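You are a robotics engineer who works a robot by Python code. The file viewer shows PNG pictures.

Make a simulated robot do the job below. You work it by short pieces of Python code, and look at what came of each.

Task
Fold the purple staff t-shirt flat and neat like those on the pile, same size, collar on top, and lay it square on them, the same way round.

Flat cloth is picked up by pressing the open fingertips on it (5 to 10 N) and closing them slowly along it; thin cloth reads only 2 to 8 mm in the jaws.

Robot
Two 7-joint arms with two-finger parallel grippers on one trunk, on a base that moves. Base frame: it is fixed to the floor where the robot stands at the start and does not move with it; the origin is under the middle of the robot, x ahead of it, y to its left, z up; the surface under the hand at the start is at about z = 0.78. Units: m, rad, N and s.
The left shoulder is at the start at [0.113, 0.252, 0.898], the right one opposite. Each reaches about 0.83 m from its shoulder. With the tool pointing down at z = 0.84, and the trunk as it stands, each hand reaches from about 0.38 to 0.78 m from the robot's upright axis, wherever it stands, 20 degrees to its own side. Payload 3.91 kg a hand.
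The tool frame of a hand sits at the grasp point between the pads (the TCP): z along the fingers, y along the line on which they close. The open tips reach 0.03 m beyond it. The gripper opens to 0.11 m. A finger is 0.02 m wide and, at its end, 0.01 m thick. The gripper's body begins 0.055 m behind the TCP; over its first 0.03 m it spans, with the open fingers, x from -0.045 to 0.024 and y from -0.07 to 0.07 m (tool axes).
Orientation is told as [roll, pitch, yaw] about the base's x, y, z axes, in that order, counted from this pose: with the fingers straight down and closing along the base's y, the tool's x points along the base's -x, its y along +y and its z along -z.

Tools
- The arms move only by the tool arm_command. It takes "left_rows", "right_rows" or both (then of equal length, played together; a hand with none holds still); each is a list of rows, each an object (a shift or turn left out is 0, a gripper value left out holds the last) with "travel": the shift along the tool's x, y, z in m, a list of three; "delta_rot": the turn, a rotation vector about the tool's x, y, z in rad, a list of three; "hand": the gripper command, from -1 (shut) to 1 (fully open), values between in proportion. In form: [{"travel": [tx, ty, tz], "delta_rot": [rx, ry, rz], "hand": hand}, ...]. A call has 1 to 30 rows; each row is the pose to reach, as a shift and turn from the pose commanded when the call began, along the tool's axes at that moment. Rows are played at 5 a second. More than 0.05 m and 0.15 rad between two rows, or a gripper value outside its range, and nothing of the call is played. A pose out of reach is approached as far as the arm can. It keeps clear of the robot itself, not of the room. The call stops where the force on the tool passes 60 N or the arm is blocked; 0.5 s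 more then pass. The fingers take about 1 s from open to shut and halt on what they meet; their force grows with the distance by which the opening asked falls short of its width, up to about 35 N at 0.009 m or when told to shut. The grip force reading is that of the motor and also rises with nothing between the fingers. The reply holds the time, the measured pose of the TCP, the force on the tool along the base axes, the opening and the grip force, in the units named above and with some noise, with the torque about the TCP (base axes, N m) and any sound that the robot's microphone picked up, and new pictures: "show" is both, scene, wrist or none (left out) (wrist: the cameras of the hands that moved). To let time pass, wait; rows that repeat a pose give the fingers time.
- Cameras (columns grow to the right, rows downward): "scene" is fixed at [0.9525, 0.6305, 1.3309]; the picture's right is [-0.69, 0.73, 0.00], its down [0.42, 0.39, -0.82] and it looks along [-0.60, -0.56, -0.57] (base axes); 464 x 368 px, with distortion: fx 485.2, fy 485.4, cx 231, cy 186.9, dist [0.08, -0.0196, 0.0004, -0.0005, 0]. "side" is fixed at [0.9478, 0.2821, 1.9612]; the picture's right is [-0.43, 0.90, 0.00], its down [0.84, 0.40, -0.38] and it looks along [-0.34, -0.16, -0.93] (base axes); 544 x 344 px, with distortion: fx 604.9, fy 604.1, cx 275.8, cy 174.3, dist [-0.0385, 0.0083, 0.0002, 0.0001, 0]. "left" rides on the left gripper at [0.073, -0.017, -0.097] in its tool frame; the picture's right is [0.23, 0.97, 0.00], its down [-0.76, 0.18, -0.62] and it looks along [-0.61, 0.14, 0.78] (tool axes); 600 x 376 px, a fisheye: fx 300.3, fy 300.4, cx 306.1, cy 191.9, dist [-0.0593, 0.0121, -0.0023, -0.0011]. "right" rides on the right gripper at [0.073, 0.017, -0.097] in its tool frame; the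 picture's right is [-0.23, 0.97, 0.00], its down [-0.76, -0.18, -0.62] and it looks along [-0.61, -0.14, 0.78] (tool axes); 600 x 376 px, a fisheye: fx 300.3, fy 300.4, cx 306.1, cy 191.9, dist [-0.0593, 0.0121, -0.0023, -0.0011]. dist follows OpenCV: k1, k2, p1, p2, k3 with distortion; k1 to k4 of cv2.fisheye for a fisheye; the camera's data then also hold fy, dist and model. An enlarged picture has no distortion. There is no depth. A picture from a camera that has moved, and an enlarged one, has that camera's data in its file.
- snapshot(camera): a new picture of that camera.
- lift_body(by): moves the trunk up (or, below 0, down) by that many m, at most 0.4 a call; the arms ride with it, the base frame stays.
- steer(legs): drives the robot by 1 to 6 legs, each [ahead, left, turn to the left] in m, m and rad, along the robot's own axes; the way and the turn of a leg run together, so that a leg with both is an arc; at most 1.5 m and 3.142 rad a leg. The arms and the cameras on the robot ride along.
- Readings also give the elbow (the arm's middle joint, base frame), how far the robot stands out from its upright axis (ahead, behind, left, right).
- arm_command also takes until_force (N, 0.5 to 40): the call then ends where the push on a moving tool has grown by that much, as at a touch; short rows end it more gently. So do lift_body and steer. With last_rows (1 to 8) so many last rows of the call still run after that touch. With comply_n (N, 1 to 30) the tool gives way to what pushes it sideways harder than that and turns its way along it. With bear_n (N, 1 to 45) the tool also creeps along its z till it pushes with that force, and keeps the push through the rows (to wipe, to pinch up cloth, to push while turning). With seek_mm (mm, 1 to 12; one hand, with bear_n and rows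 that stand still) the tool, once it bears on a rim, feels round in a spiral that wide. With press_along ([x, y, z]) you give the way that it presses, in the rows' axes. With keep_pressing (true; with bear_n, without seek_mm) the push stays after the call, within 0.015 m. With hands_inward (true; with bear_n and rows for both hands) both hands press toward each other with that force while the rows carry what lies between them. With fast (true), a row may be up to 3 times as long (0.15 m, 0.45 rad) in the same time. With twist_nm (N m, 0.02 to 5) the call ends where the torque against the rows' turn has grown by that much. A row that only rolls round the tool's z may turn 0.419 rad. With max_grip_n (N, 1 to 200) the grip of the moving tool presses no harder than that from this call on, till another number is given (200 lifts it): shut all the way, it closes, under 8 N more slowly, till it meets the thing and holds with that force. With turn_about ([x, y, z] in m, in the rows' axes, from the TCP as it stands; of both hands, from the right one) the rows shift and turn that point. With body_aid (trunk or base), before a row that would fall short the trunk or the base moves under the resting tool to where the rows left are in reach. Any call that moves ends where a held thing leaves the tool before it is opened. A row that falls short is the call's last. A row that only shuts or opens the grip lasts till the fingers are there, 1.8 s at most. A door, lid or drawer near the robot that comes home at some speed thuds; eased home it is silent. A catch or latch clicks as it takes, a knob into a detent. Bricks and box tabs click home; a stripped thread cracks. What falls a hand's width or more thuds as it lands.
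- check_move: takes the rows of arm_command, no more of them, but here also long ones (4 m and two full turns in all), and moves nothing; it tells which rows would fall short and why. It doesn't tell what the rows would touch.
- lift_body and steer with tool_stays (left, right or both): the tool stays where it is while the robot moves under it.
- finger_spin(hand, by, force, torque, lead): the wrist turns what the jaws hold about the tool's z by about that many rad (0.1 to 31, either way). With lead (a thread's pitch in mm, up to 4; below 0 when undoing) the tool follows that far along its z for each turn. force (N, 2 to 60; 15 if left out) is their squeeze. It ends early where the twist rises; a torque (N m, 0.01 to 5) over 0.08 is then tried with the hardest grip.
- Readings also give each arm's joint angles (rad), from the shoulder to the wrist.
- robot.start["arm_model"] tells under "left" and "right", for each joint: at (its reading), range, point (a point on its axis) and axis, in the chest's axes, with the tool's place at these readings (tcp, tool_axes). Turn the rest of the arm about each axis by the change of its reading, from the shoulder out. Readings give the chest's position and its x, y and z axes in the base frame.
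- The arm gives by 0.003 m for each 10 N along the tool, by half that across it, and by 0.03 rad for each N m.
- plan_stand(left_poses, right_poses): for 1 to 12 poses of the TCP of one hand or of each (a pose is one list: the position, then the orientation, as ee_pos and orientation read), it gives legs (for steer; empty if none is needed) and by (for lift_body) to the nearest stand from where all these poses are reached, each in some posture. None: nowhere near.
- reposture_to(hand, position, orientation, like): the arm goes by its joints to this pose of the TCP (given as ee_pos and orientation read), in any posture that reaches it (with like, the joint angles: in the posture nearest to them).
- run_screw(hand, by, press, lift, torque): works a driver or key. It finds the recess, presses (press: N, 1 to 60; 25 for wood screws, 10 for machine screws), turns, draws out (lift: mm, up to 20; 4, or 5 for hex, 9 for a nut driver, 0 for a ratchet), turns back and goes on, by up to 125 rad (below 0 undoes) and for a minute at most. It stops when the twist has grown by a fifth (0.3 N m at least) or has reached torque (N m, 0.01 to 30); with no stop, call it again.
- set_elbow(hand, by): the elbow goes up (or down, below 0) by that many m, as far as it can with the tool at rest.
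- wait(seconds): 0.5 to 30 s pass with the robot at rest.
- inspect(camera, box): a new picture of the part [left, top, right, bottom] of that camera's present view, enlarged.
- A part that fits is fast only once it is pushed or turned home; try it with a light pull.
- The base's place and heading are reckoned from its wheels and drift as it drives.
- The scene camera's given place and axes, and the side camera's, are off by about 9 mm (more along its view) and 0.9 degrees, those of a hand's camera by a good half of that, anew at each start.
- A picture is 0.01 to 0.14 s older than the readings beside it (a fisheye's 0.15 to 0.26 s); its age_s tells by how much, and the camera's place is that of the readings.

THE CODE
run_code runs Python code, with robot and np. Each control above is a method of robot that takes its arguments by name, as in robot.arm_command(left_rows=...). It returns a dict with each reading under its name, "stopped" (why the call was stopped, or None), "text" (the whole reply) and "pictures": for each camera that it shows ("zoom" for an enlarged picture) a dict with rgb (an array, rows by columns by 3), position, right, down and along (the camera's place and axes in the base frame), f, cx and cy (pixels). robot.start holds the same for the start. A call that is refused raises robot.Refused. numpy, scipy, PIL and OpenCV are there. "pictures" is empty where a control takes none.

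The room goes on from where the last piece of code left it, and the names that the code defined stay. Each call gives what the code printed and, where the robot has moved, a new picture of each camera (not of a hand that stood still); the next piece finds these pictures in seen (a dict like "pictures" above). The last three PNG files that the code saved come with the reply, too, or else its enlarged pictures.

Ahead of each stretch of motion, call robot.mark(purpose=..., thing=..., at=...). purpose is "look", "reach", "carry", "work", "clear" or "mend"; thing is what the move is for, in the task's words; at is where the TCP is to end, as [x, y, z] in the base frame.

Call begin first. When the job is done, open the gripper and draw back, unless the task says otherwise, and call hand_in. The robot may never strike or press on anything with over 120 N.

Request:
begin()

```text
The code runs in /workdir/runs/start0.
time_s: 0.0
left_ee_pos: [0.3407, 0.3318, 1.0905]
left_orientation: [0.001, -0.005, -0.009]
left_wrist_force: [0.0, 0.0, 0.0]
left_ft_torque: [0.0, 0.0, 0.0]
left_width: 0.11
left_grip_force: 0.2
left_joint angles: [0.946, 2.464, 0.428, 1.772, -0.51, 1.866, -2.67]
left_elbow: [0.0802, 0.451, 1.165]
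right_ee_pos: [0.4321, -0.0552, 1.0457]
right_orientation: [0.0, 0.001, -0.007]
right_wrist_force: [0.0, 0.0, 0.0]
right_ft_torque: [0.0, 0.0, 0.0]
right_width: 0.11
right_grip_force: 0.0
right_joint angles: [2.887, 0.295, -1.269, 1.524, -0.96, 2.012, -1.674]
right_elbow: [0.3781, -0.3209, 1.0891]
trunk travel left (down, up): [-0.161, 0.353]
robot x, y, heading: [0.0005, 0.0021, -0.003]
stands out: [0.48, 0.32, 0.53, 0.39]
chest position: [0.0974, 0.0, 0.9116]
chest axes: [[0.7514, 0.0, -0.6598], [0.0, 1.0, 0.0], [0.6598, 0.0, 0.7514]]
at 0 s; pictures: scene, right, left, side
```

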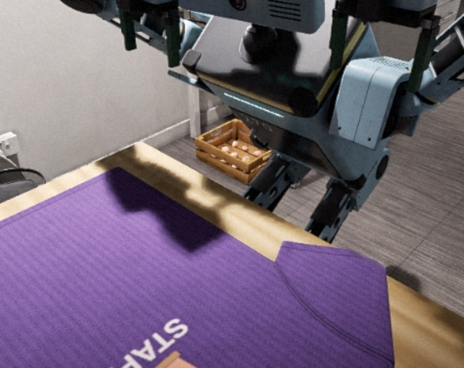

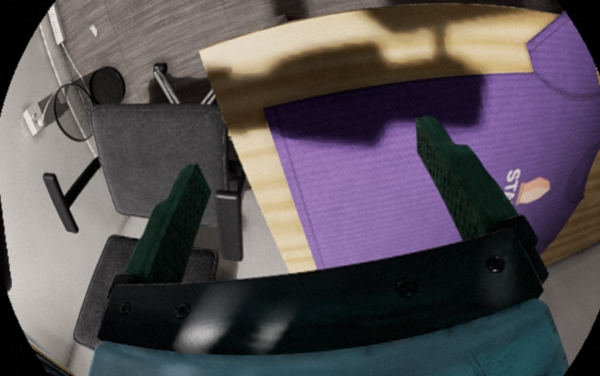

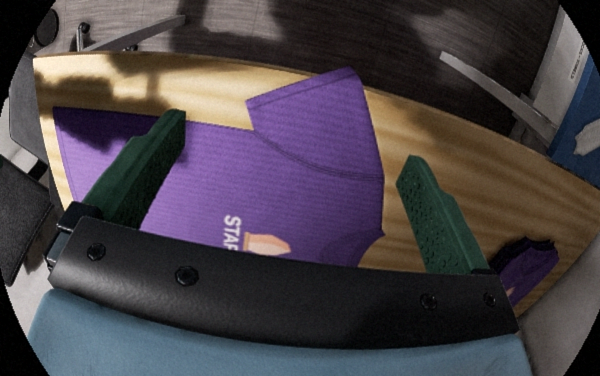

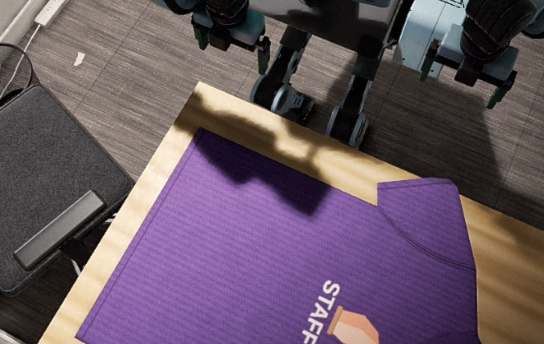

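```python
import json, cv2
from PIL import Image
print(robot.start.keys())
for k,v in robot.start['pictures'].items():
    print(k,{a:(b if a!='rgb' else b.shape) for a,b in v.items()})
print(robot.start['arm_model'])
for k in ['left','side','right']:
    Image.fromarray(robot.start['pictures'][k]['rgb']).resize((robot.start['pictures'][k]['rgb'].shape[1]*2,robot.start['pictures'][k]['rgb'].shape[0]*2),Image.LANCZOS).save(k+'.png')
```

```text
dict_keys(['stopped', 'text', 'time_s', 'left_ee_pos', 'left_orientation', 'left_wrist_force', 'left_ft_torque', 'left_width', 'left_grip_force', 'left_joint angles', 'left_elbow', 'right_ee_pos', 'right_orientation', 'right_wrist_force', 'right_ft_torque', 'right_width', 'right_grip_force', 'right_joint angles', 'right_elbow', 'trunk travel left (down, up)', 'robot x, y, heading', 'stands out', 'chest position', 'chest axes', 'pictures', 'arm_model'])
scene {'position': array([0.9525, 0.6305, 1.3309]), 'right': array([-0.6881,  0.7256,  0.    ]), 'down': array([ 0.4151,  0.3937, -0.8202]), 'along': array([-0.5951, -0.5644, -0.5721]), 'f': 485.2, 'cx': 231.0, 'cy': 186.9, 'fy': 485.4, 'dist': array([ 0.08  , -0.0196,  0.0004, -0.0005,  0.    ]), 'model': 'radial', 'age_s': 0.089, 'rgb': (368, 464, 3)}
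right {'position': array([ 0.3587, -0.0369,  1.1425]), 'right': array([ 0.2337,  0.9723, -0.0013]), 'down': array([ 0.7619, -0.1822,  0.6215]), 'along': array([ 0.604 , -0.1462, -0.7834]), 'f': 300.3, 'cx': 306.1, 'cy': 191.9, 'fy': 300.4, 'dist': array([-0.0593,  0.0121, -0.0023, -0.0011]), 'model': 'fisheye', 'age_s': 0.238, 'rgb': (376, 600, 3)}
left {'position': array([0.2677, 0.3147, 1.1873]), 'right': array([-2.200e-01,  9.755e-01, -4.000e-04]), 'down': array([0.7592, 0.1715, 0.6278]), 'along': array([ 0.6125,  0.1378, -0.7784]), 'f': 300.3, 'cx': 306.1, 'cy': 191.9, 'fy': 300.4, 'dist': array([-0.0593,  0.0121, -0.0023, -0.0011]), 'model': 'fisheye', 'age_s': 0.195, 'rgb': (376, 600, 3)}
side {'position': array([0.9478, 0.2821, 1.9612]), 'right': array([-0.433 ,  0.9014,  0.    ]), 'down': array([ 0.8352,  0.4012, -0.376 ]), 'along': array([-0.339 , -0.1628, -0.9266]), 'f': 604.9, 'cx': 275.8, 'cy': 174.3, 'fy': 604.1, 'dist': array([-0.0385,  0.0083,  0.0002,  0.0001,  0.    ]), 'model': 'radial', 'age_s': 0.073, 'rgb': (344, 544, 3)}
{'left': {'at': [0.94562, 2.46493, 0.42708, 1.77203, -0.50999, 1.86558, -2.6707], 'range': [[-1.15192, 2.96706], [-0.40143, 2.56563], [-2.56563, 2.56563], [0.03491, 2.51327], [-2.86234, 2.86234], [-2.00713, 2.00713], [-3.00197, 3.00197]], 'point': [[0.02, 0.182, 0.0], [0.02, 0.252, 0.0], [-0.0431, 0.3145, 0.0456], [-0.1807, 0.4507, 0.1786], [-0.1539, 0.4238, 0.274], [-0.0615, 0.3315, 0.4371], [-0.025, 0.3316, 0.396]], 'axis': [[0.0, -1.0, 0.0], [0.5853, 0.0, 0.8108], [0.6322, -0.6262, -0.4563], [0.7045, 0.7097, 0.0022], [-0.4423, 0.4416, -0.7806], [0.344, 0.8874, 0.3071], [-0.664, -0.0013, 0.7477]], 'slides': [False, False, False, False, False, False, False], 'tcp': [0.0647, 0.3318, 0.295], 'tool_axes': [[-0.7477, 0.0082, -0.664], [0.0053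, 1.0, 0.0065], [0.664, 0.0013, -0.7477]]}, 'right': {'at': [2.88677, 0.29496, -1.26903, 1.52297, -0.95976, 2.01219, -1.67395], 'range': [[-1.15192, 2.96706], [-0.40143, 2.56563], [-2.56563, 2.56563], [0.03491, 2.51327], [-2.86234, 2.86234], [-2.00713, 2.00713], [-3.00197, 3.00197]], 'point': [[0.02, -0.182, 0.0], [0.02, -0.252, 0.0], [0.0441, -0.281, 0.0924], [0.0938, -0.3213, 0.3185], [0.0811, -0.243, 0.3838], [0.0381, -0.0553, 0.4647], [0.0742, -0.0553, 0.4233]], 'axis': [[0.0, -1.0, 0.0], [0.9677, 0.0, -0.2521], [0.2412, -0.2906, 0.9259], [-0.9458, -0.2843, 0.1571], [-0.2058, 0.8987, 0.3873], [-0.7485, 0.1104, -0.6539], [0.6579, -0.0002, -0.7531]], 'slides': [False, False, False, False, False, False, False], 'tcp': [0.1631, -0.0553, 0.3216], 'tool_axes': [[-0.7531, 0.0075, -0.6579], [0.0058, 1.0, 0.0048], [0.6579, -0.0002, -0.7531]]}}
at 0 s; pictures: left.png, side.png, right.png
```

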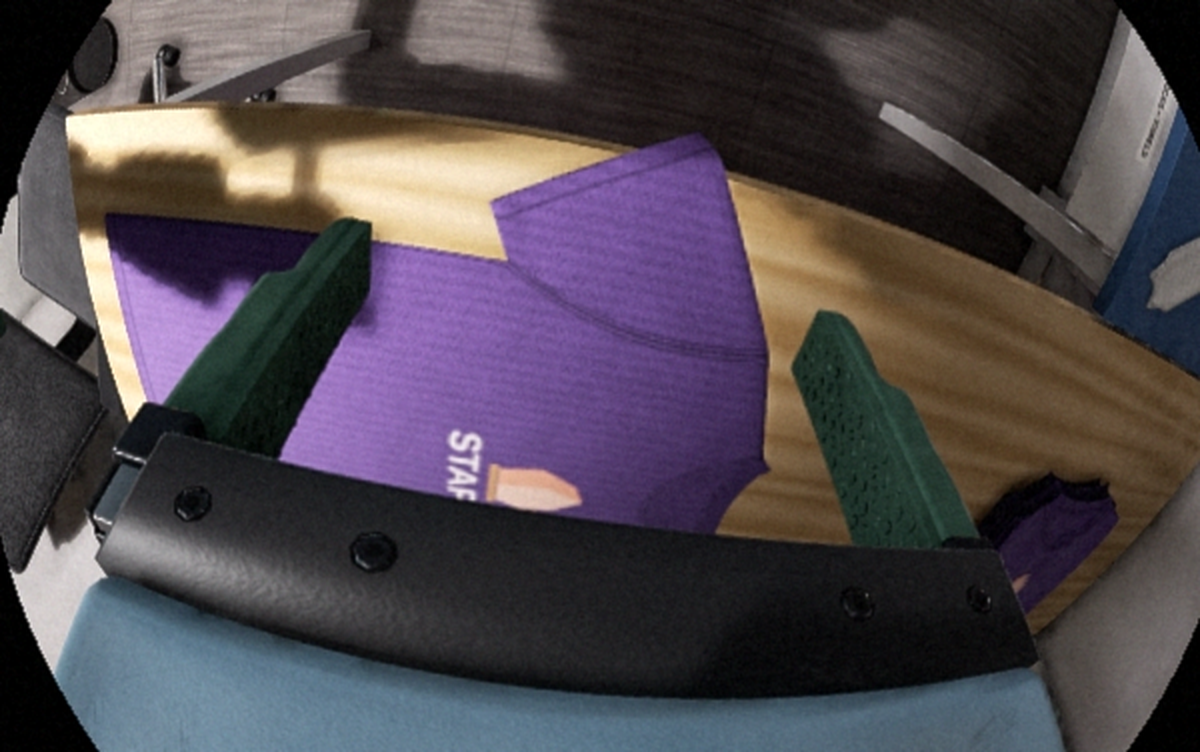

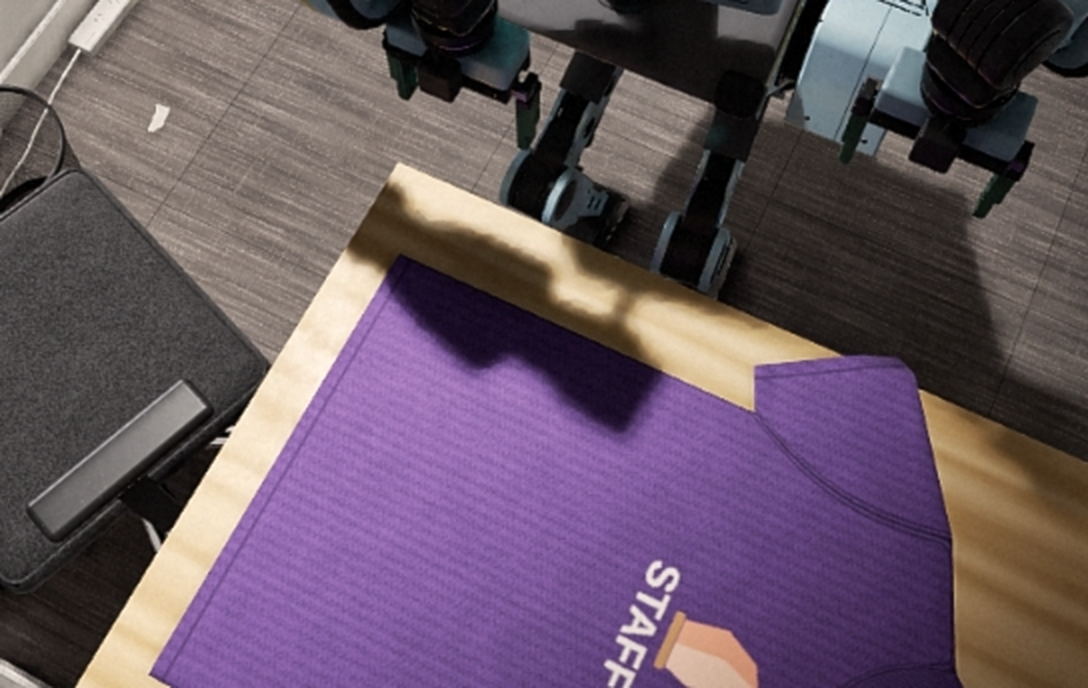

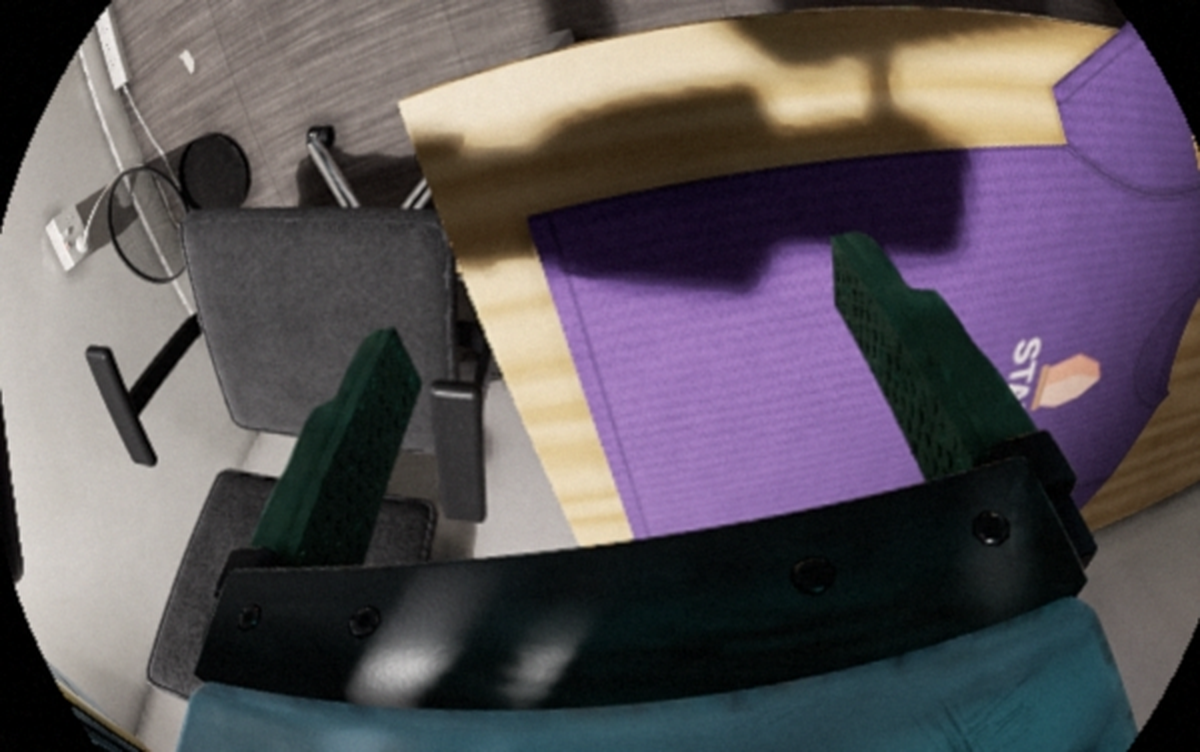

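```python
def proj(cam,P):
    P=np.asarray(P,float); sh=P.shape[:-1]; P=P.reshape(-1,3)
    R=np.array([cam['right'],cam['down'],cam['along']],float)
    c=(P-np.array(cam['position']))@R.T
    fy=cam.get('fy',cam['f']); d=cam.get('dist'); m=cam.get('model')
    if m=='fisheye':
        r=np.hypot(c[:,0],c[:,1]); th=np.arctan2(r,c[:,2])
        td=th*(1+d[0]*th**2+d[1]*th**4+d[2]*th**6+d[3]*th**8)
        x=td*c[:,0]/np.maximum(r,1e-9); y=td*c[:,1]/np.maximum(r,1e-9)
        bad=th>1.35
    else:
        z=np.maximum(c[:,2],1e-6);x=c[:,0]/z;y=c[:,1]/z; r2=x*x+y*y
        bad=(c[:,2]<=0)|(r2>1.5)
        if d is not None and m is not None and len(d)==5:
            k=1+d[0]*r2+d[1]*r2**2+d[4]*r2**3
            x,y=x*k+2*d[2]*x*y+d[3]*(r2+2*x*x), y*k+d[2]*(r2+2*y*y)+2*d[3]*x*y
    uv=np.stack([cam['f']*x+cam['cx'],fy*y+cam['cy']],1); uv[bad]=-1e4
    return uv.reshape(sh+(2,))
def ray(cam,uv):
    uv=np.asarray(uv,float).reshape(-1,1,2)
    K=np.array([[cam['f'],0,cam['cx']],[0,cam.get('fy',cam['f']),cam['cy']],[0,0,1]])
    m=cam.get('model')
    if m=='fisheye': n=cv2.fisheye.undistortPoints(uv,K,np.array(cam['dist'],float))
    elif cam.get('dist') is not None and m is not None: n=cv2.undistortPoints(uv,K,np.array(cam['dist'],float))
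    else: n=cv2.undistortPoints(uv,K,None)
    n=n.reshape(-1,2); R=np.array([cam['right'],cam['down'],cam['along']],float)
    d=np.c_[n,np.ones(len(n))]@R
    return d/np.linalg.norm(d,axis=1,keepdims=True)
def hit(cam,uv,z=0.78):
    d=ray(cam,uv); p=np.array(cam['position'])
    return p+d*((z-p[2])/d[:,2])[:,None]
def topdown(cam,x0=0.2,x1=1.3,y0=-0.4,y1=1.2,z=0.78,res=0.0015,grid=0.1):
    # image: up=+x, left=+y
    xs=np.arange(x1,x0,-res); ys=np.arange(y1,y0,-res)
    Y,X=np.meshgrid(ys,xs)
    uv=proj(cam,np.stack([X,Y,np.full_like(X,z)],-1)).astype(np.float32)
    im=cv2.remap(np.ascontiguousarray(cam['rgb']),uv[...,0],uv[...,1],cv2.INTER_CUBIC)
    if grid:
        ov=im.copy()
        for x in np.arange(np.ceil(x0/grid)*grid,x1,grid):
            r=int(round((x1-x)/res)); cv2.line(ov,(0,r),(im.shape[1],r),(255,255,255),1)
        for y in np.arange(np.ceil(y0/grid)*grid,y1,grid):
            c=int(round((y1-y)/res)); cv2.line(ov,(c,0),(c,im.shape[0]),(255,255,255),1)
        im=cv2.addWeighted(im,0.72,ov,0.28,0)
        for x in np.arange(np.ceil(x0/grid)*grid,x1,grid):
            r=int(round((x1-x)/res)); cv2.putText(im,'%.2f'%x,(2,r-2),0,0.4,(0,255,0),1)
        for y in np.arange(np.ceil(y0/grid)*grid,y1,grid):
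            c=int(round((y1-y)/res)); cv2.putText(im,'%.2f'%y,(c+2,12),0,0.4,(0,255,0),1)
    return im
def save(im,n): Image.fromarray(im).save(n+'.png')
S=robot.start['pictures']
save(topdown(S['left']),'a');save(topdown(S['side']),'b');save(topdown(S['right']),'c')
```

```text
at 0 s; pictures: a.png, b.png, c.png
```

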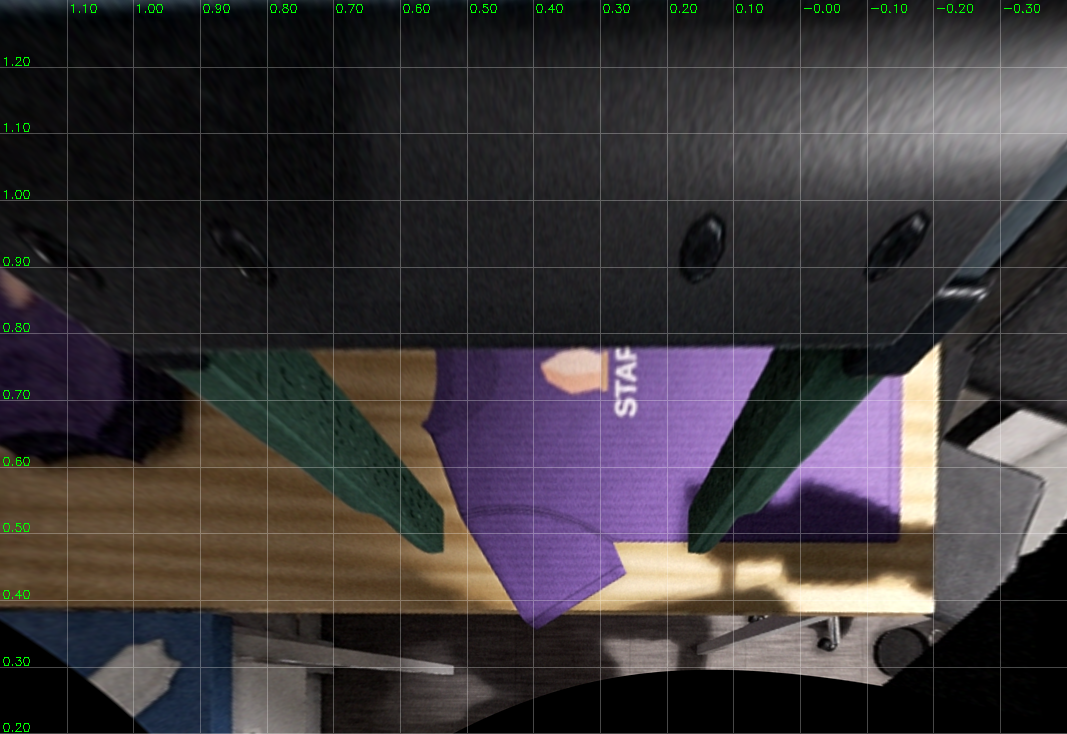

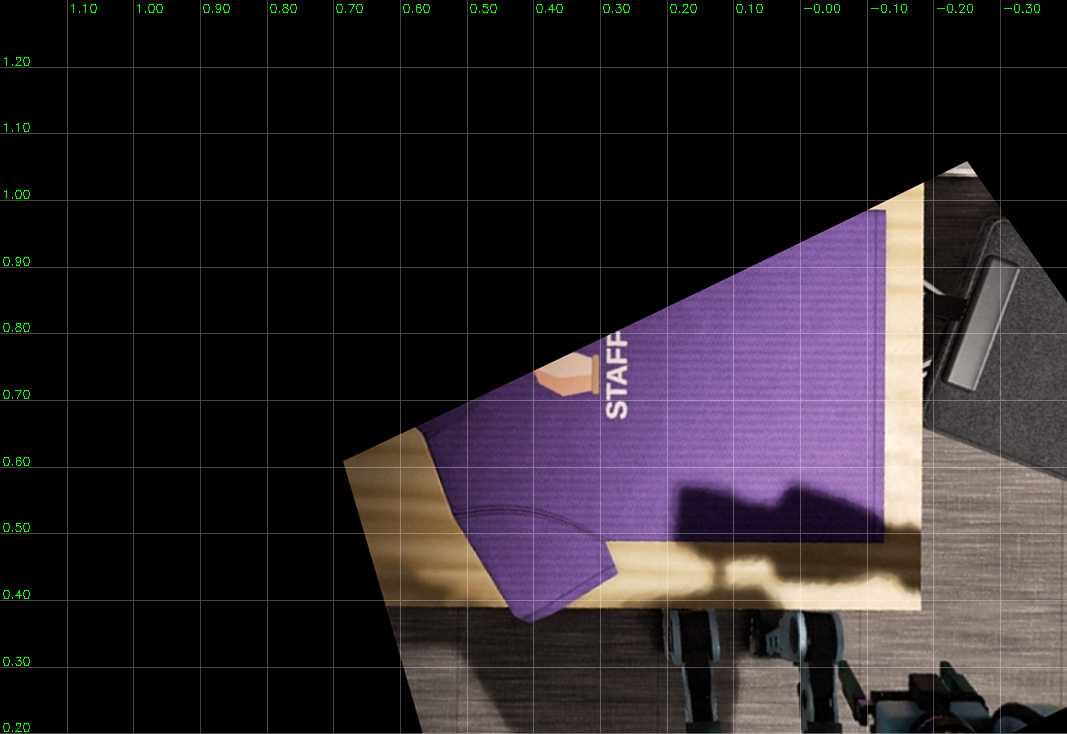

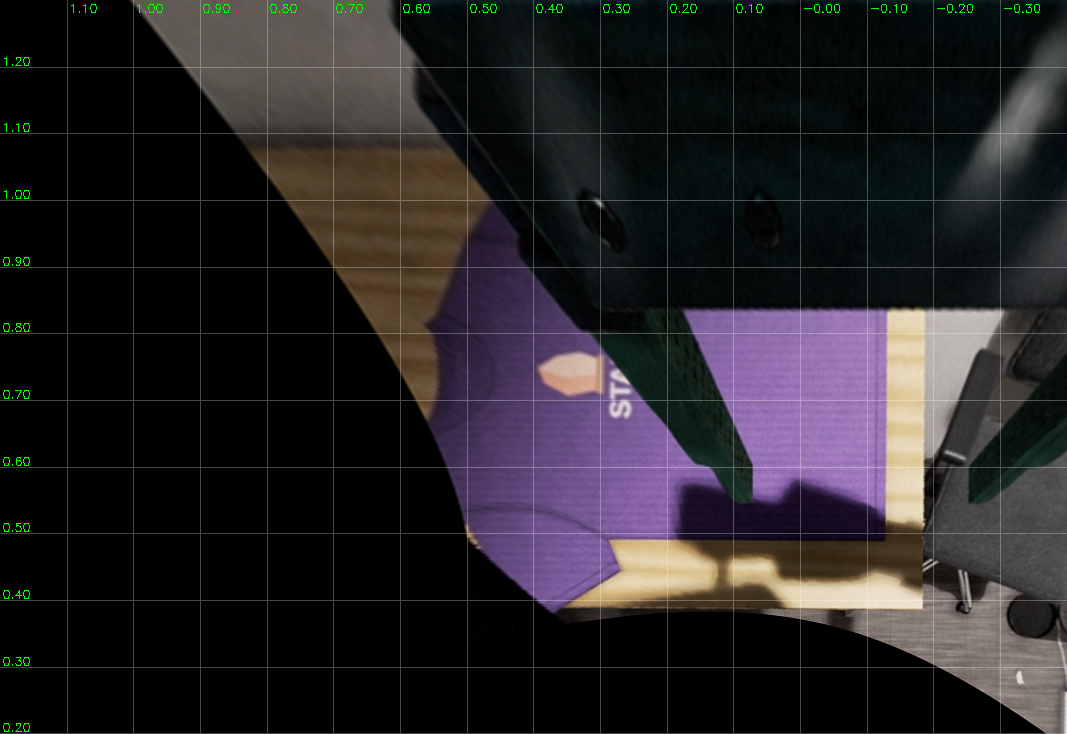

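```python
r=robot.inspect(camera='left',box=[470,215,590,325])
z=r['pictures']['zoom']; print({a:(b if a!='rgb' else b.shape) for a,b in z.items()})
im=z['rgb'].astype(float); save((255*(im/255)**0.6).astype(np.uint8),'a')
im=topdown(z,0.4,1.3,0.7,1.7,z=0.80,res=0.0012); save((255*(im/255.)**0.6).astype(np.uint8),'b')
r=robot.inspect(camera='left',box=[200,160,420,290]);save(r['pictures']['zoom']['rgb'],'c')
```

```text
{'position': array([0.2677, 0.3147, 1.1873]), 'right': array([-2.200e-01,  9.755e-01, -4.000e-04]), 'down': array([0.7592, 0.1715, 0.6278]), 'along': array([ 0.6125,  0.1378, -0.7784]), 'f': 493.9, 'cx': -307.6, 'cy': 65.6, 'age_s': 0.195, 'rgb': (600, 600, 3)}
at 0 s; pictures: a.png, b.png, c.png
```

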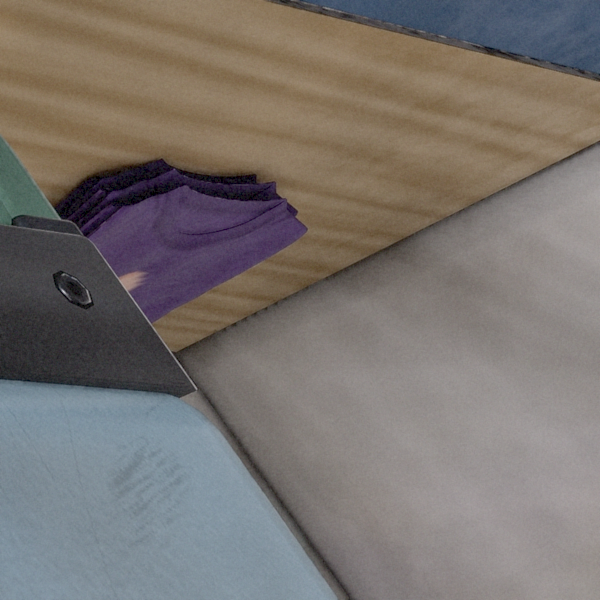

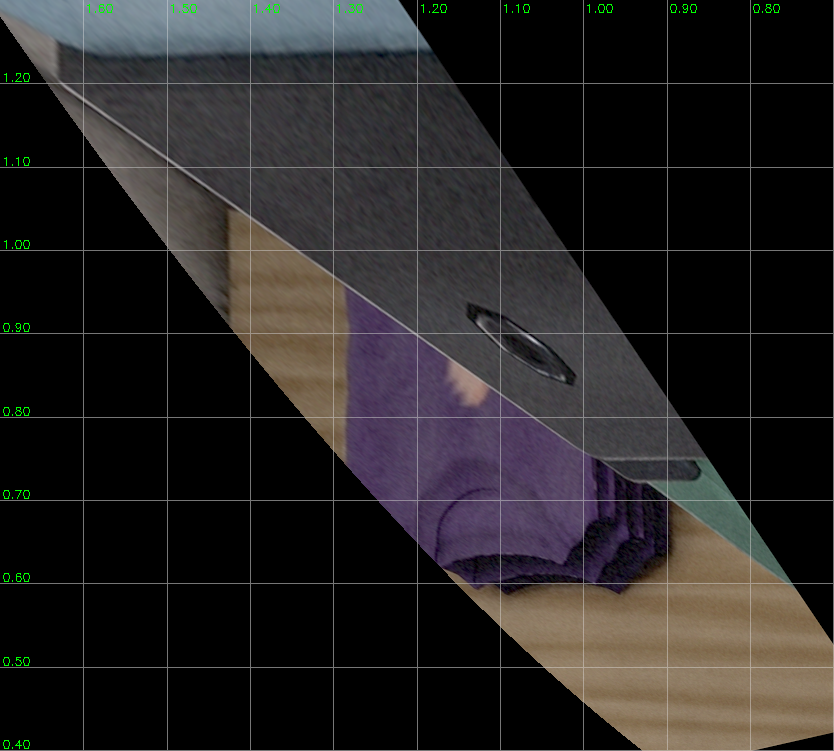

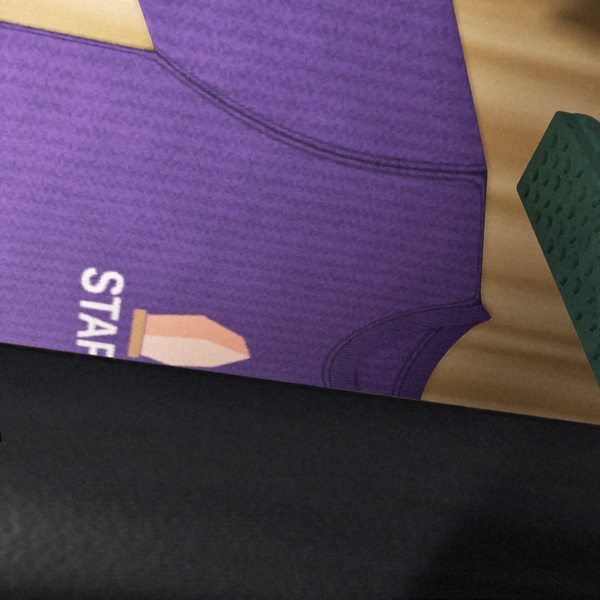

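```python
r=robot.inspect(camera='scene',box=[170,0,464,290]);save(r['pictures']['zoom']['rgb'],'a')
r=robot.inspect(camera='side',box=[180,0,440,200]);save(r['pictures']['zoom']['rgb'],'b')
r=robot.inspect(camera='left',box=[490,225,565,310]);im=r['pictures']['zoom']['rgb'];save((255*(im/255.)**0.6).astype(np.uint8),'c')
for x in [0.6,0.75,0.88,0.96,1.05]:
    r=robot.plan_stand(left_poses=[[x,0.52,0.81,0,0,1.57]],right_poses=[[x,-0.11,0.81,0,0,-1.57]])
    print(x,r['text'])
for x in [0.88,0.96,1.05]:
    r=robot.plan_stand(left_poses=[[x,1.23,0.86,0,0,1.57]],right_poses=[[x,0.98,0.86,0,0,-1.57]])
    print(x,r['text'])
```

```text
0.6 legs: [[0.075, 0.0, 0.0]]
by: 0.0
0.75 legs: [[0.15, 0.15, 0.0]]
by: 0.0
0.88 legs: [[0.3, 0.225, 0.0]]
by: 0.1
0.96 legs: [[0.3, 0.225, 0.0]]
by: 0.1
1.05 legs: None
by: None
0.88 legs: None
by: None
0.96 legs: None
by: None
1.05 legs: None
by: None
at 0 s; pictures: scene, side, a.png, b.png, c.png
```

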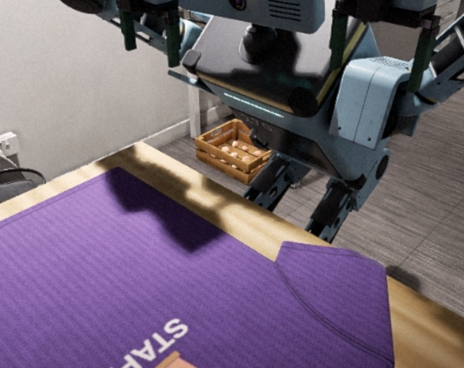

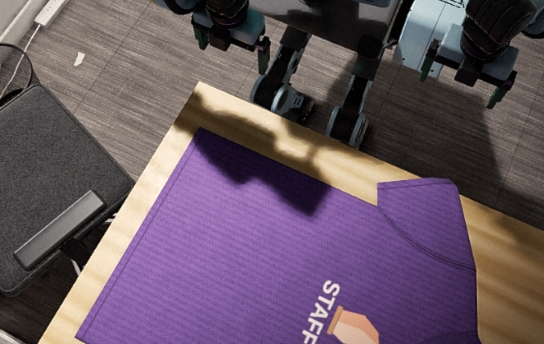

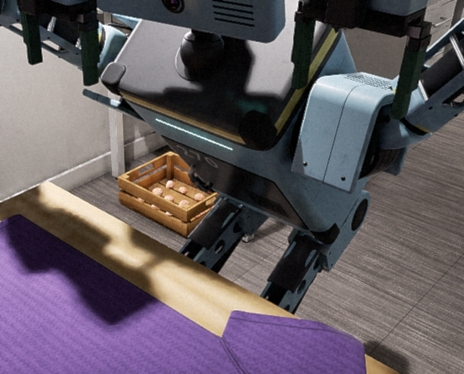

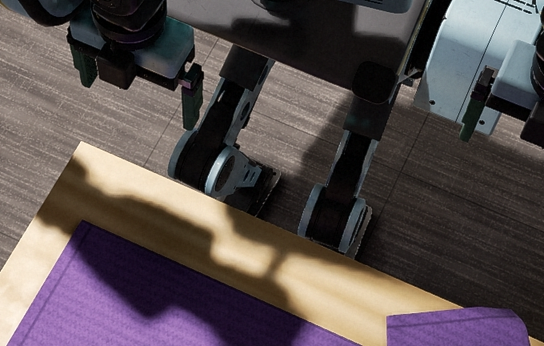

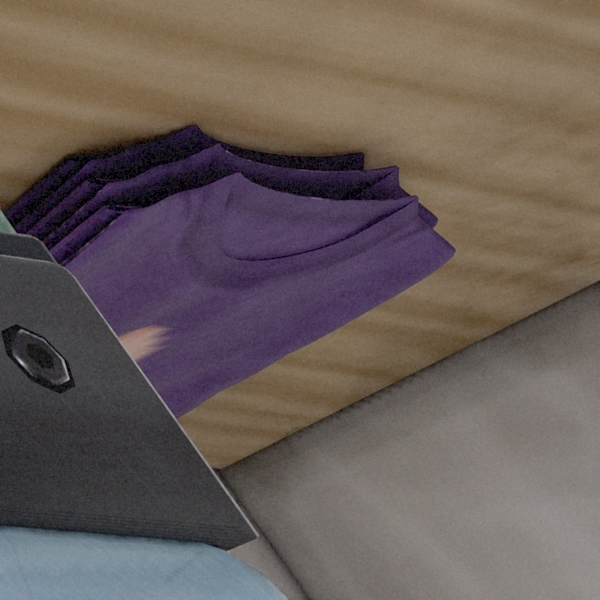

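```python
def hity(cam,uv,y):
    d=ray(cam,uv); p=np.array(cam['position']); return p+d*((y-p[1])/d[:,1])[:,None]
def tri(obs):
    A=np.zeros((3,3));b=np.zeros(3)
    for cam,uv in obs:
        d=ray(cam,uv)[0];M=np.eye(3)-np.outer(d,d);A+=M;b+=M@np.array(cam['position'])
    p=np.linalg.solve(A,b)
    return p,[float(np.linalg.norm(np.cross(p-np.array(c['position']),ray(c,uv)[0]))) for c,uv in obs]
print('strip',hity(S['scene'],[[252,105],[240,85],[262,140],[275,150],[270,15]],0.0))
print('leg L',hity(S['scene'],[[330,195],[310,232]],0.1))
print('leg R',hity(S['scene'],[[278,165],[247,195]],-0.1))
print('ankles',hity(S['side'],[[347,125]],0.1),hity(S['side'],[[270,95]],-0.1))
print('table corner',tri([(S['side'],[199,82]),(S['scene'],[139,142]),(S['right'],[199.5,50.5]),(S['left'],[33,57.5])]))
print('hem corner',tri([(S['side'],[200.5,127.5]),(S['scene'],[118,167]),(S['right'],[264,108]),(S['left'],[53,106.5])]))
print('sleeve low',tri([(S['side'],[377.5,182.5]),(S['scene'],[283,241]),(S['right'],[526,44.5]),(S['left'],[245.5,101])]))
from scipy.spatial.transform import Rotation as Rot
R0=np.diag([-1.,1,-1])
def ori2R(o): return Rot.from_euler('xyz',o).as_matrix()@R0
def R2ori(R): return Rot.from_matrix(R@R0.T).as_euler('xyz')
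AM=robot.start['arm_model']
def fk(h,q,full=False):
    m=AM[h];R=np.eye(3);t=np.zeros(3);pts=[];axs=[]
    for i in range(7):
        a=np.array(m['axis'][i]);a=a/np.linalg.norm(a);p=np.array(m['point'][i])
        pts.append(R@p+t);axs.append(R@a)
        Ri=Rot.from_rotvec(a*(q[i]-m['at'][i])).as_matrix()
        t=t+R@(p-Ri@p);R=R@Ri
    P=R@np.array(m['tcp'])+t;T=R@np.array(m['tool_axes']).T
    return (P,T,np.array(pts),np.array(axs)) if full else (P,T)
C=np.array(robot.start['chest axes']).T;cp=np.array(robot.start['chest position'])
for h in ['left','right']:
    P,T,pts,axs=fk(h,robot.start[h+'_joint angles'],True);print(h,cp+C@P,R2ori(C@T));print((pts@C.T+cp).round(3))
```

```text
strip [[ 2.21666021e-01  0.00000000e+00  8.74328015e-01]
 [ 2.60930813e-01 -1.11022302e-16  9.32235617e-01]
 [ 1.82523665e-01  0.00000000e+00  7.72017846e-01]
 [ 1.30650127e-01  0.00000000e+00  7.22773525e-01]
 [ 1.74480079e-01 -1.11022302e-16  1.05279144e+00]]
leg L [[0.0108793  0.1        0.57348278]
 [0.08785    0.1        0.49250703]]
leg R [[-0.0184602  -0.1         0.56728597]
 [ 0.11670446 -0.1         0.52941672]]
ankles [[0.01430123 0.1        0.1360847 ]] [[ 0.18998913 -0.1         0.4658971 ]]
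table corner (array([ 0.3868085 , -0.1852048 ,  0.78053071]), [0.006517747394239373, 0.0076487430504421075, 0.003737190248462751, 0.010871077083112754])
hem corner (array([ 0.48826193, -0.12626701,  0.78562778]), [0.006869764375048725, 0.005930246137459253, 0.0022793023778542964, 0.009066040039153313])
sleeve low (array([0.44210813, 0.26791264, 0.78522741]), [0.007064571399778266, 0.0016802306328101593, 0.0037143073181580793, 0.005424638406519526])
left [0.3404783  0.33177761 1.09073965] [ 0.00080745 -0.00620683 -0.0084244 ]
[[0.112 0.182 0.898]
 [0.112 0.252 0.898]
 [0.095 0.315 0.974]
 [0.079 0.451 1.165]
 [0.162 0.424 1.219]
 [0.339 0.332 1.281]
 [0.34  0.332 1.226]]
right [ 0.4319676  -0.05526676  1.04557162] [-0.00062839  0.00177747 -0.00681927]
[[ 0.112 -0.182  0.898]
 [ 0.112 -0.252  0.898]
 [ 0.191 -0.281  0.952]
 [ 0.378 -0.321  1.089]
 [ 0.411 -0.243  1.147]
 [ 0.432 -0.055  1.236]
 [ 0.432 -0.055  1.181]]
at 0 s; pictures: none, as the robot has not moved
```

```python
def Rz(a): return Rot.from_euler('z',a).as_matrix()
def Ry(a): return Rot.from_euler('y',a).as_matrix()
def Rx(a): return Rot.from_euler('x',a).as_matrix()
def TR(yaw,lean=0.,side=0.):
    # lean>0: gripper body leans to +x (fingers point to -x); side>0: body leans to -y
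    return Rx(side)@Ry(lean)@Rz(yaw)@R0
def pose(p,R): return [float(v) for v in list(p)+list(R2ori(R))]
d=np.radians
for yl,yr in [(90,-90),(-90,90),(90,90),(-90,-90)]:
    def seq(y,yaw): return [pose([x,y,z],TR(d(yaw),d(l))) for x,z,l in [(0.596,0.81,0),(0.76,1.08,0),(0.49,0.82,-35),(0.75,0.81,0),(0.5,1.06,0),(0.73,0.82,35)]]
    print(yl,yr,robot.plan_stand(left_poses=seq(0.52,yl),right_poses=seq(-0.115,yr))['text'])
from scipy.optimize import least_squares
def ik(h,P,R,q0,cp_,C_,w=0.02):
    Pc=C_.T@(np.array(P)-cp_);Rc=C_.T@R
    rng=np.array(AM[h]['range'])
    def f(q):
        p,T=fk(h,q)
        return np.r_[(p-Pc)*10,Rot.from_matrix(T@Rc.T).as_rotvec()*2,w*(q-q0)]
    s=least_squares(f,np.clip(q0,rng[:,0]+0.031,rng[:,1]-0.031),bounds=(rng[:,0]+0.03,rng[:,1]-0.03))
    return s.x,np.linalg.norm(s.fun[:3])/10,np.linalg.norm(s.fun[3:6])/2
```

```text
90 -90 legs: None
by: None
-90 90 legs: None
by: None
90 90 legs: None
by: None
-90 -90 legs: None
by: None
at 0 s; pictures: scene, side
```

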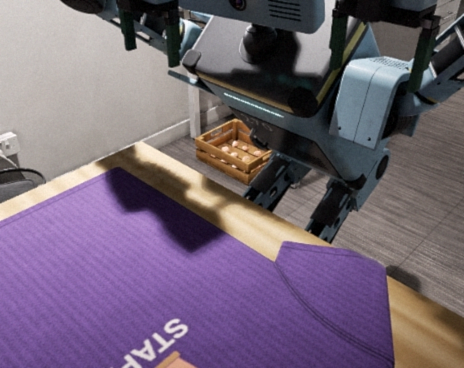

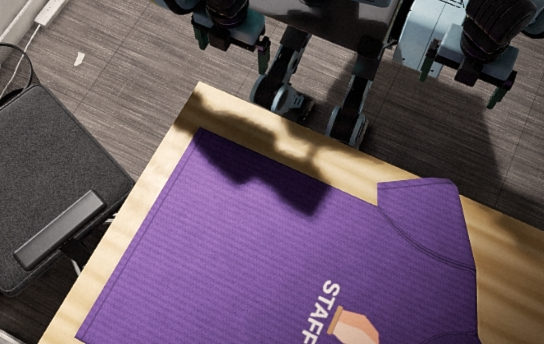

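```python
for x,z,l in [(0.596,0.81,0),(0.76,1.08,0),(0.72,1.08,-20),(0.49,0.82,-35),(0.75,0.81,0),(0.5,1.06,0),(0.73,0.82,35),(0.73,0.82,20)]:
    t=robot.plan_stand(left_poses=[pose([x,0.52,z],TR(d(-90),d(l)))],right_poses=[pose([x,-0.115,z],TR(d(90),d(l)))])['text']
    print(x,z,l,t.replace('\n',' '))
for bx in [0.1,0.15]:
  for dz in [0,0.1,0.2]:
    cp_=cp+[bx,0.205,dz]
    for yaw in [90,-90]:
        q=np.array(robot.start['left_joint angles']);out=[]
        for x,z,l in [(0.596,0.81,0),(0.76,1.08,0),(0.49,0.82,-35),(0.75,0.81,0),(0.5,1.06,0),(0.73,0.82,35)]:
            best=None
            for q0 in [q,np.array([1.5,0.8,-1,1.5,0,1,0]),np.array([1.5,0.8,1,1.5,0,1,0]),np.array([0.9,2,0.4,1.7,-.5,1.8,-1])]:
                s=ik('left',[x,0.52,z],TR(d(yaw),d(l)),q0,cp_,C,0.002)
                if best is None or s[1]+s[2]<best[1]+best[2]-1e-3: best=s
            out.append((round(best[1],3),round(best[2],2)))
        print(bx,dz,yaw,[(float(a),float(b)) for a,b in out])
```

```text
0.596 0.81 0 legs: [[0.075, 0.0, 0.0]] by: 0.0
0.76 1.08 0 legs: [[0.225, 0.15, 0.0]] by: 0.2
0.72 1.08 -20 legs: [[0.15, 0.15, 0.0]] by: 0.1
0.49 0.82 -35 legs: [] by: 0.0
0.75 0.81 0 legs: [[0.15, 0.15, 0.0]] by: 0.0
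0.5 1.06 0 legs: [[0.075, 0.075, 0.0]] by: 0.0
0.73 0.82 35 legs: [[0.225, 0.225, 0.0]] by: 0.0
0.73 0.82 20 legs: [[0.225, 0.15, 0.0]] by: 0.0
0.1 0 90 [(0.0, 0.0), (0.018, 0.11), (0.036, 0.17), (0.0, 0.0), (0.0, 0.0), (0.006, 0.04)]
0.1 0 -90 [(0.0, 0.0), (0.018, 0.11), (0.036, 0.17), (0.0, 0.0), (0.0, 0.0), (0.006, 0.04)]
0.1 0.1 90 [(0.0, 0.0), (0.0, 0.0), (0.048, 0.21), (0.0, 0.0), (0.0, 0.0), (0.0, 0.0)]
0.1 0.1 -90 [(0.0, 0.0), (0.0, 0.0), (0.05, 0.2), (0.0, 0.0), (0.0, 0.0), (0.0, 0.0)]
0.1 0.2 90 [(0.0, 0.0), (0.0, 0.0), (0.037, 0.1), (0.0, 0.0), (0.0, 0.0), (0.0, 0.0)]
0.1 0.2 -90 [(0.0, 0.0), (0.0, 0.0), (0.037, 0.1), (0.0, 0.0), (0.0, 0.0), (0.0, 0.0)]
0.15 0 90 [(0.0, 0.0), (0.021, 0.11), (0.059, 0.27), (0.0, 0.0), (0.0, 0.0), (0.0, 0.0)]
0.15 0 -90 [(0.0, 0.0), (0.015, 0.11), (0.059, 0.27), (0.0, 0.0), (0.0, 0.0), (0.0, 0.0)]
0.15 0.1 90 [(0.0, 0.0), (0.0, 0.0), (0.071, 0.33), (0.0, 0.0), (0.0, 0.0), (0.0, 0.0)]
0.15 0.1 -90 [(0.0, 0.0), (0.0, 0.0), (0.073, 0.33), (0.0, 0.0), (0.0, 0.0), (0.0, 0.0)]
0.15 0.2 90 [(0.0, 0.0), (0.0, 0.0), (0.062, 0.2), (0.0, 0.0), (0.0, 0.0), (0.0, 0.0)]
0.15 0.2 -90 [(0.0, 0.0), (0.0, 0.0), (0.062, 0.2), (0.0, 0.0), (0.0, 0.0), (0.0, 0.0)]
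at 0 s; pictures: scene, side
```

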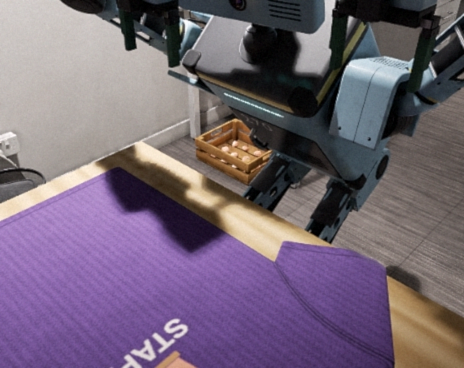

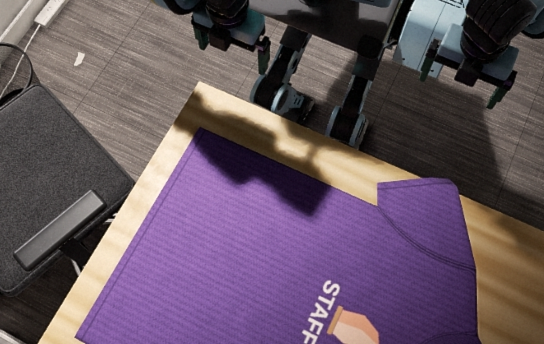

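```python
robot.mark(purpose='reach',thing='purple staff t-shirt',at=[0.42,0.535,1.21])
r=robot.steer(legs=[[0.08,0.205,0.0]]);print(r['text'])
r=robot.lift_body(by=0.12);print(r['text']);last=r
```

```text
time_s: 2.3
left_ee_pos: [0.4174, 0.5399, 1.0904]
left_orientation: [0.0, -0.005, -0.009]
left_wrist_force: [-0.1, 0.3, 0.1]
left_ft_torque: [-0.03, -0.02, 0.0]
left_width: 0.11
left_grip_force: 0.0
left_joint angles: [0.946, 2.464, 0.428, 1.772, -0.51, 1.866, -2.67]
left_elbow: [0.1561, 0.6579, 1.165]
right_ee_pos: [0.5086, 0.1528, 1.0457]
right_orientation: [-0.001, 0.003, -0.009]
right_wrist_force: [-0.2, 0.4, 0.0]
right_ft_torque: [-0.05, 0.0, 0.0]
right_width: 0.11
right_grip_force: 0.0
right_joint angles: [2.887, 0.295, -1.269, 1.522, -0.96, 2.012, -1.674]
right_elbow: [0.4539, -0.114, 1.089]
trunk travel left (down, up): [-0.161, 0.353]
robot x, y, heading: [0.0763, 0.2024, 0.003]
stands out: [0.48, 0.32, 0.53, 0.39]
chest position: [0.1739, 0.2081, 0.9116]
chest axes: [[0.7513, -0.0012, -0.66], [0.0008, 1.0, -0.001], [0.66, 0.0002, 0.7513]]
time_s: 4.3
left_ee_pos: [0.4175, 0.5388, 1.2098]
left_orientation: [0.005, -0.004, -0.012]
left_wrist_force: [0.2, -0.1, 0.0]
left_ft_torque: [0.01, 0.03, 0.0]
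left_width: 0.11
left_grip_force: 0.0
left_joint angles: [0.541, 2.285, 0.813, 1.717, -0.672, 1.986, -2.468]
left_elbow: [0.1951, 0.696, 1.254]
right_ee_pos: [0.5086, 0.1511, 1.1653]
right_orientation: [0.0, 0.007, -0.01]
right_wrist_force: [0.2, 0.0, -0.2]
right_ft_torque: [-0.02, 0.04, -0.01]
right_width: 0.11
right_grip_force: 0.0
right_joint angles: [2.768, 0.278, -1.325, 1.433, -1.0, 2.007, -1.772]
right_elbow: [0.4269, -0.1088, 1.211]
trunk travel left (down, up): [-0.281, 0.233]
robot x, y, heading: [0.0752, 0.2024, 0.0]
stands out: [0.48, 0.32, 0.57, 0.39]
chest position: [0.1435, 0.2067, 1.0328]
chest axes: [[0.8234, -0.0007, -0.5674], [0.0008, 1.0, 0.0], [0.5674, -0.0005, 0.8234]]
at 4 s; pictures: scene, right, left, side
```

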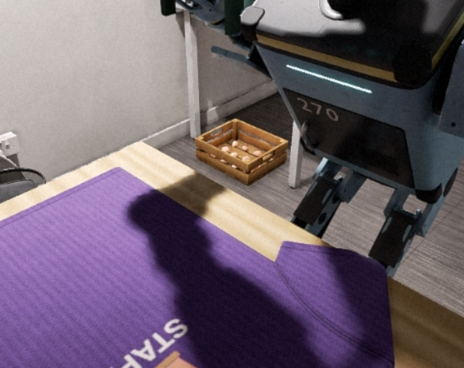

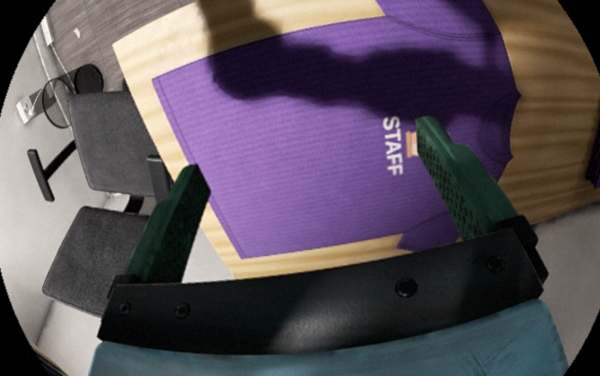

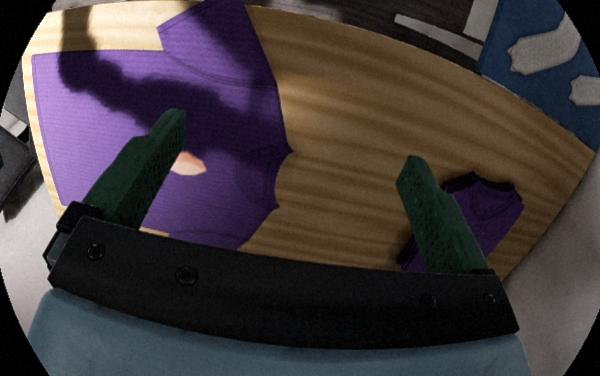

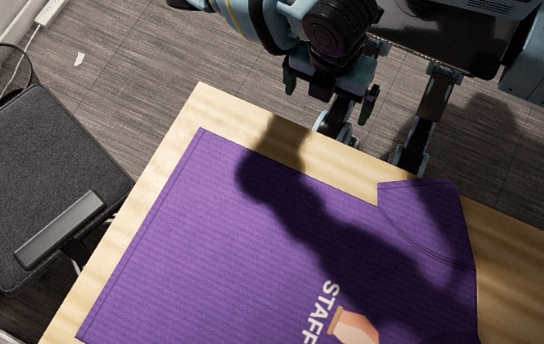

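```python
def gam(im,g=0.6): return (255*(im/255.)**g).astype(np.uint8)
P1=dict(seen)
zc=robot.inspect(camera='left',box=[385,155,535,305])['pictures']['zoom'];Z1=zc
save(gam(zc['rgb'],0.55),'a')
save(gam(topdown(zc,0.5,1.1,0.8,1.4,z=0.825,res=0.0008,grid=0.05),0.55),'b')
save(topdown(seen['right'],0.3,1.2,-0.3,0.8,z=0.783,res=0.0011),'c')
```

```text
at 4 s; pictures: a.png, b.png, c.png
```

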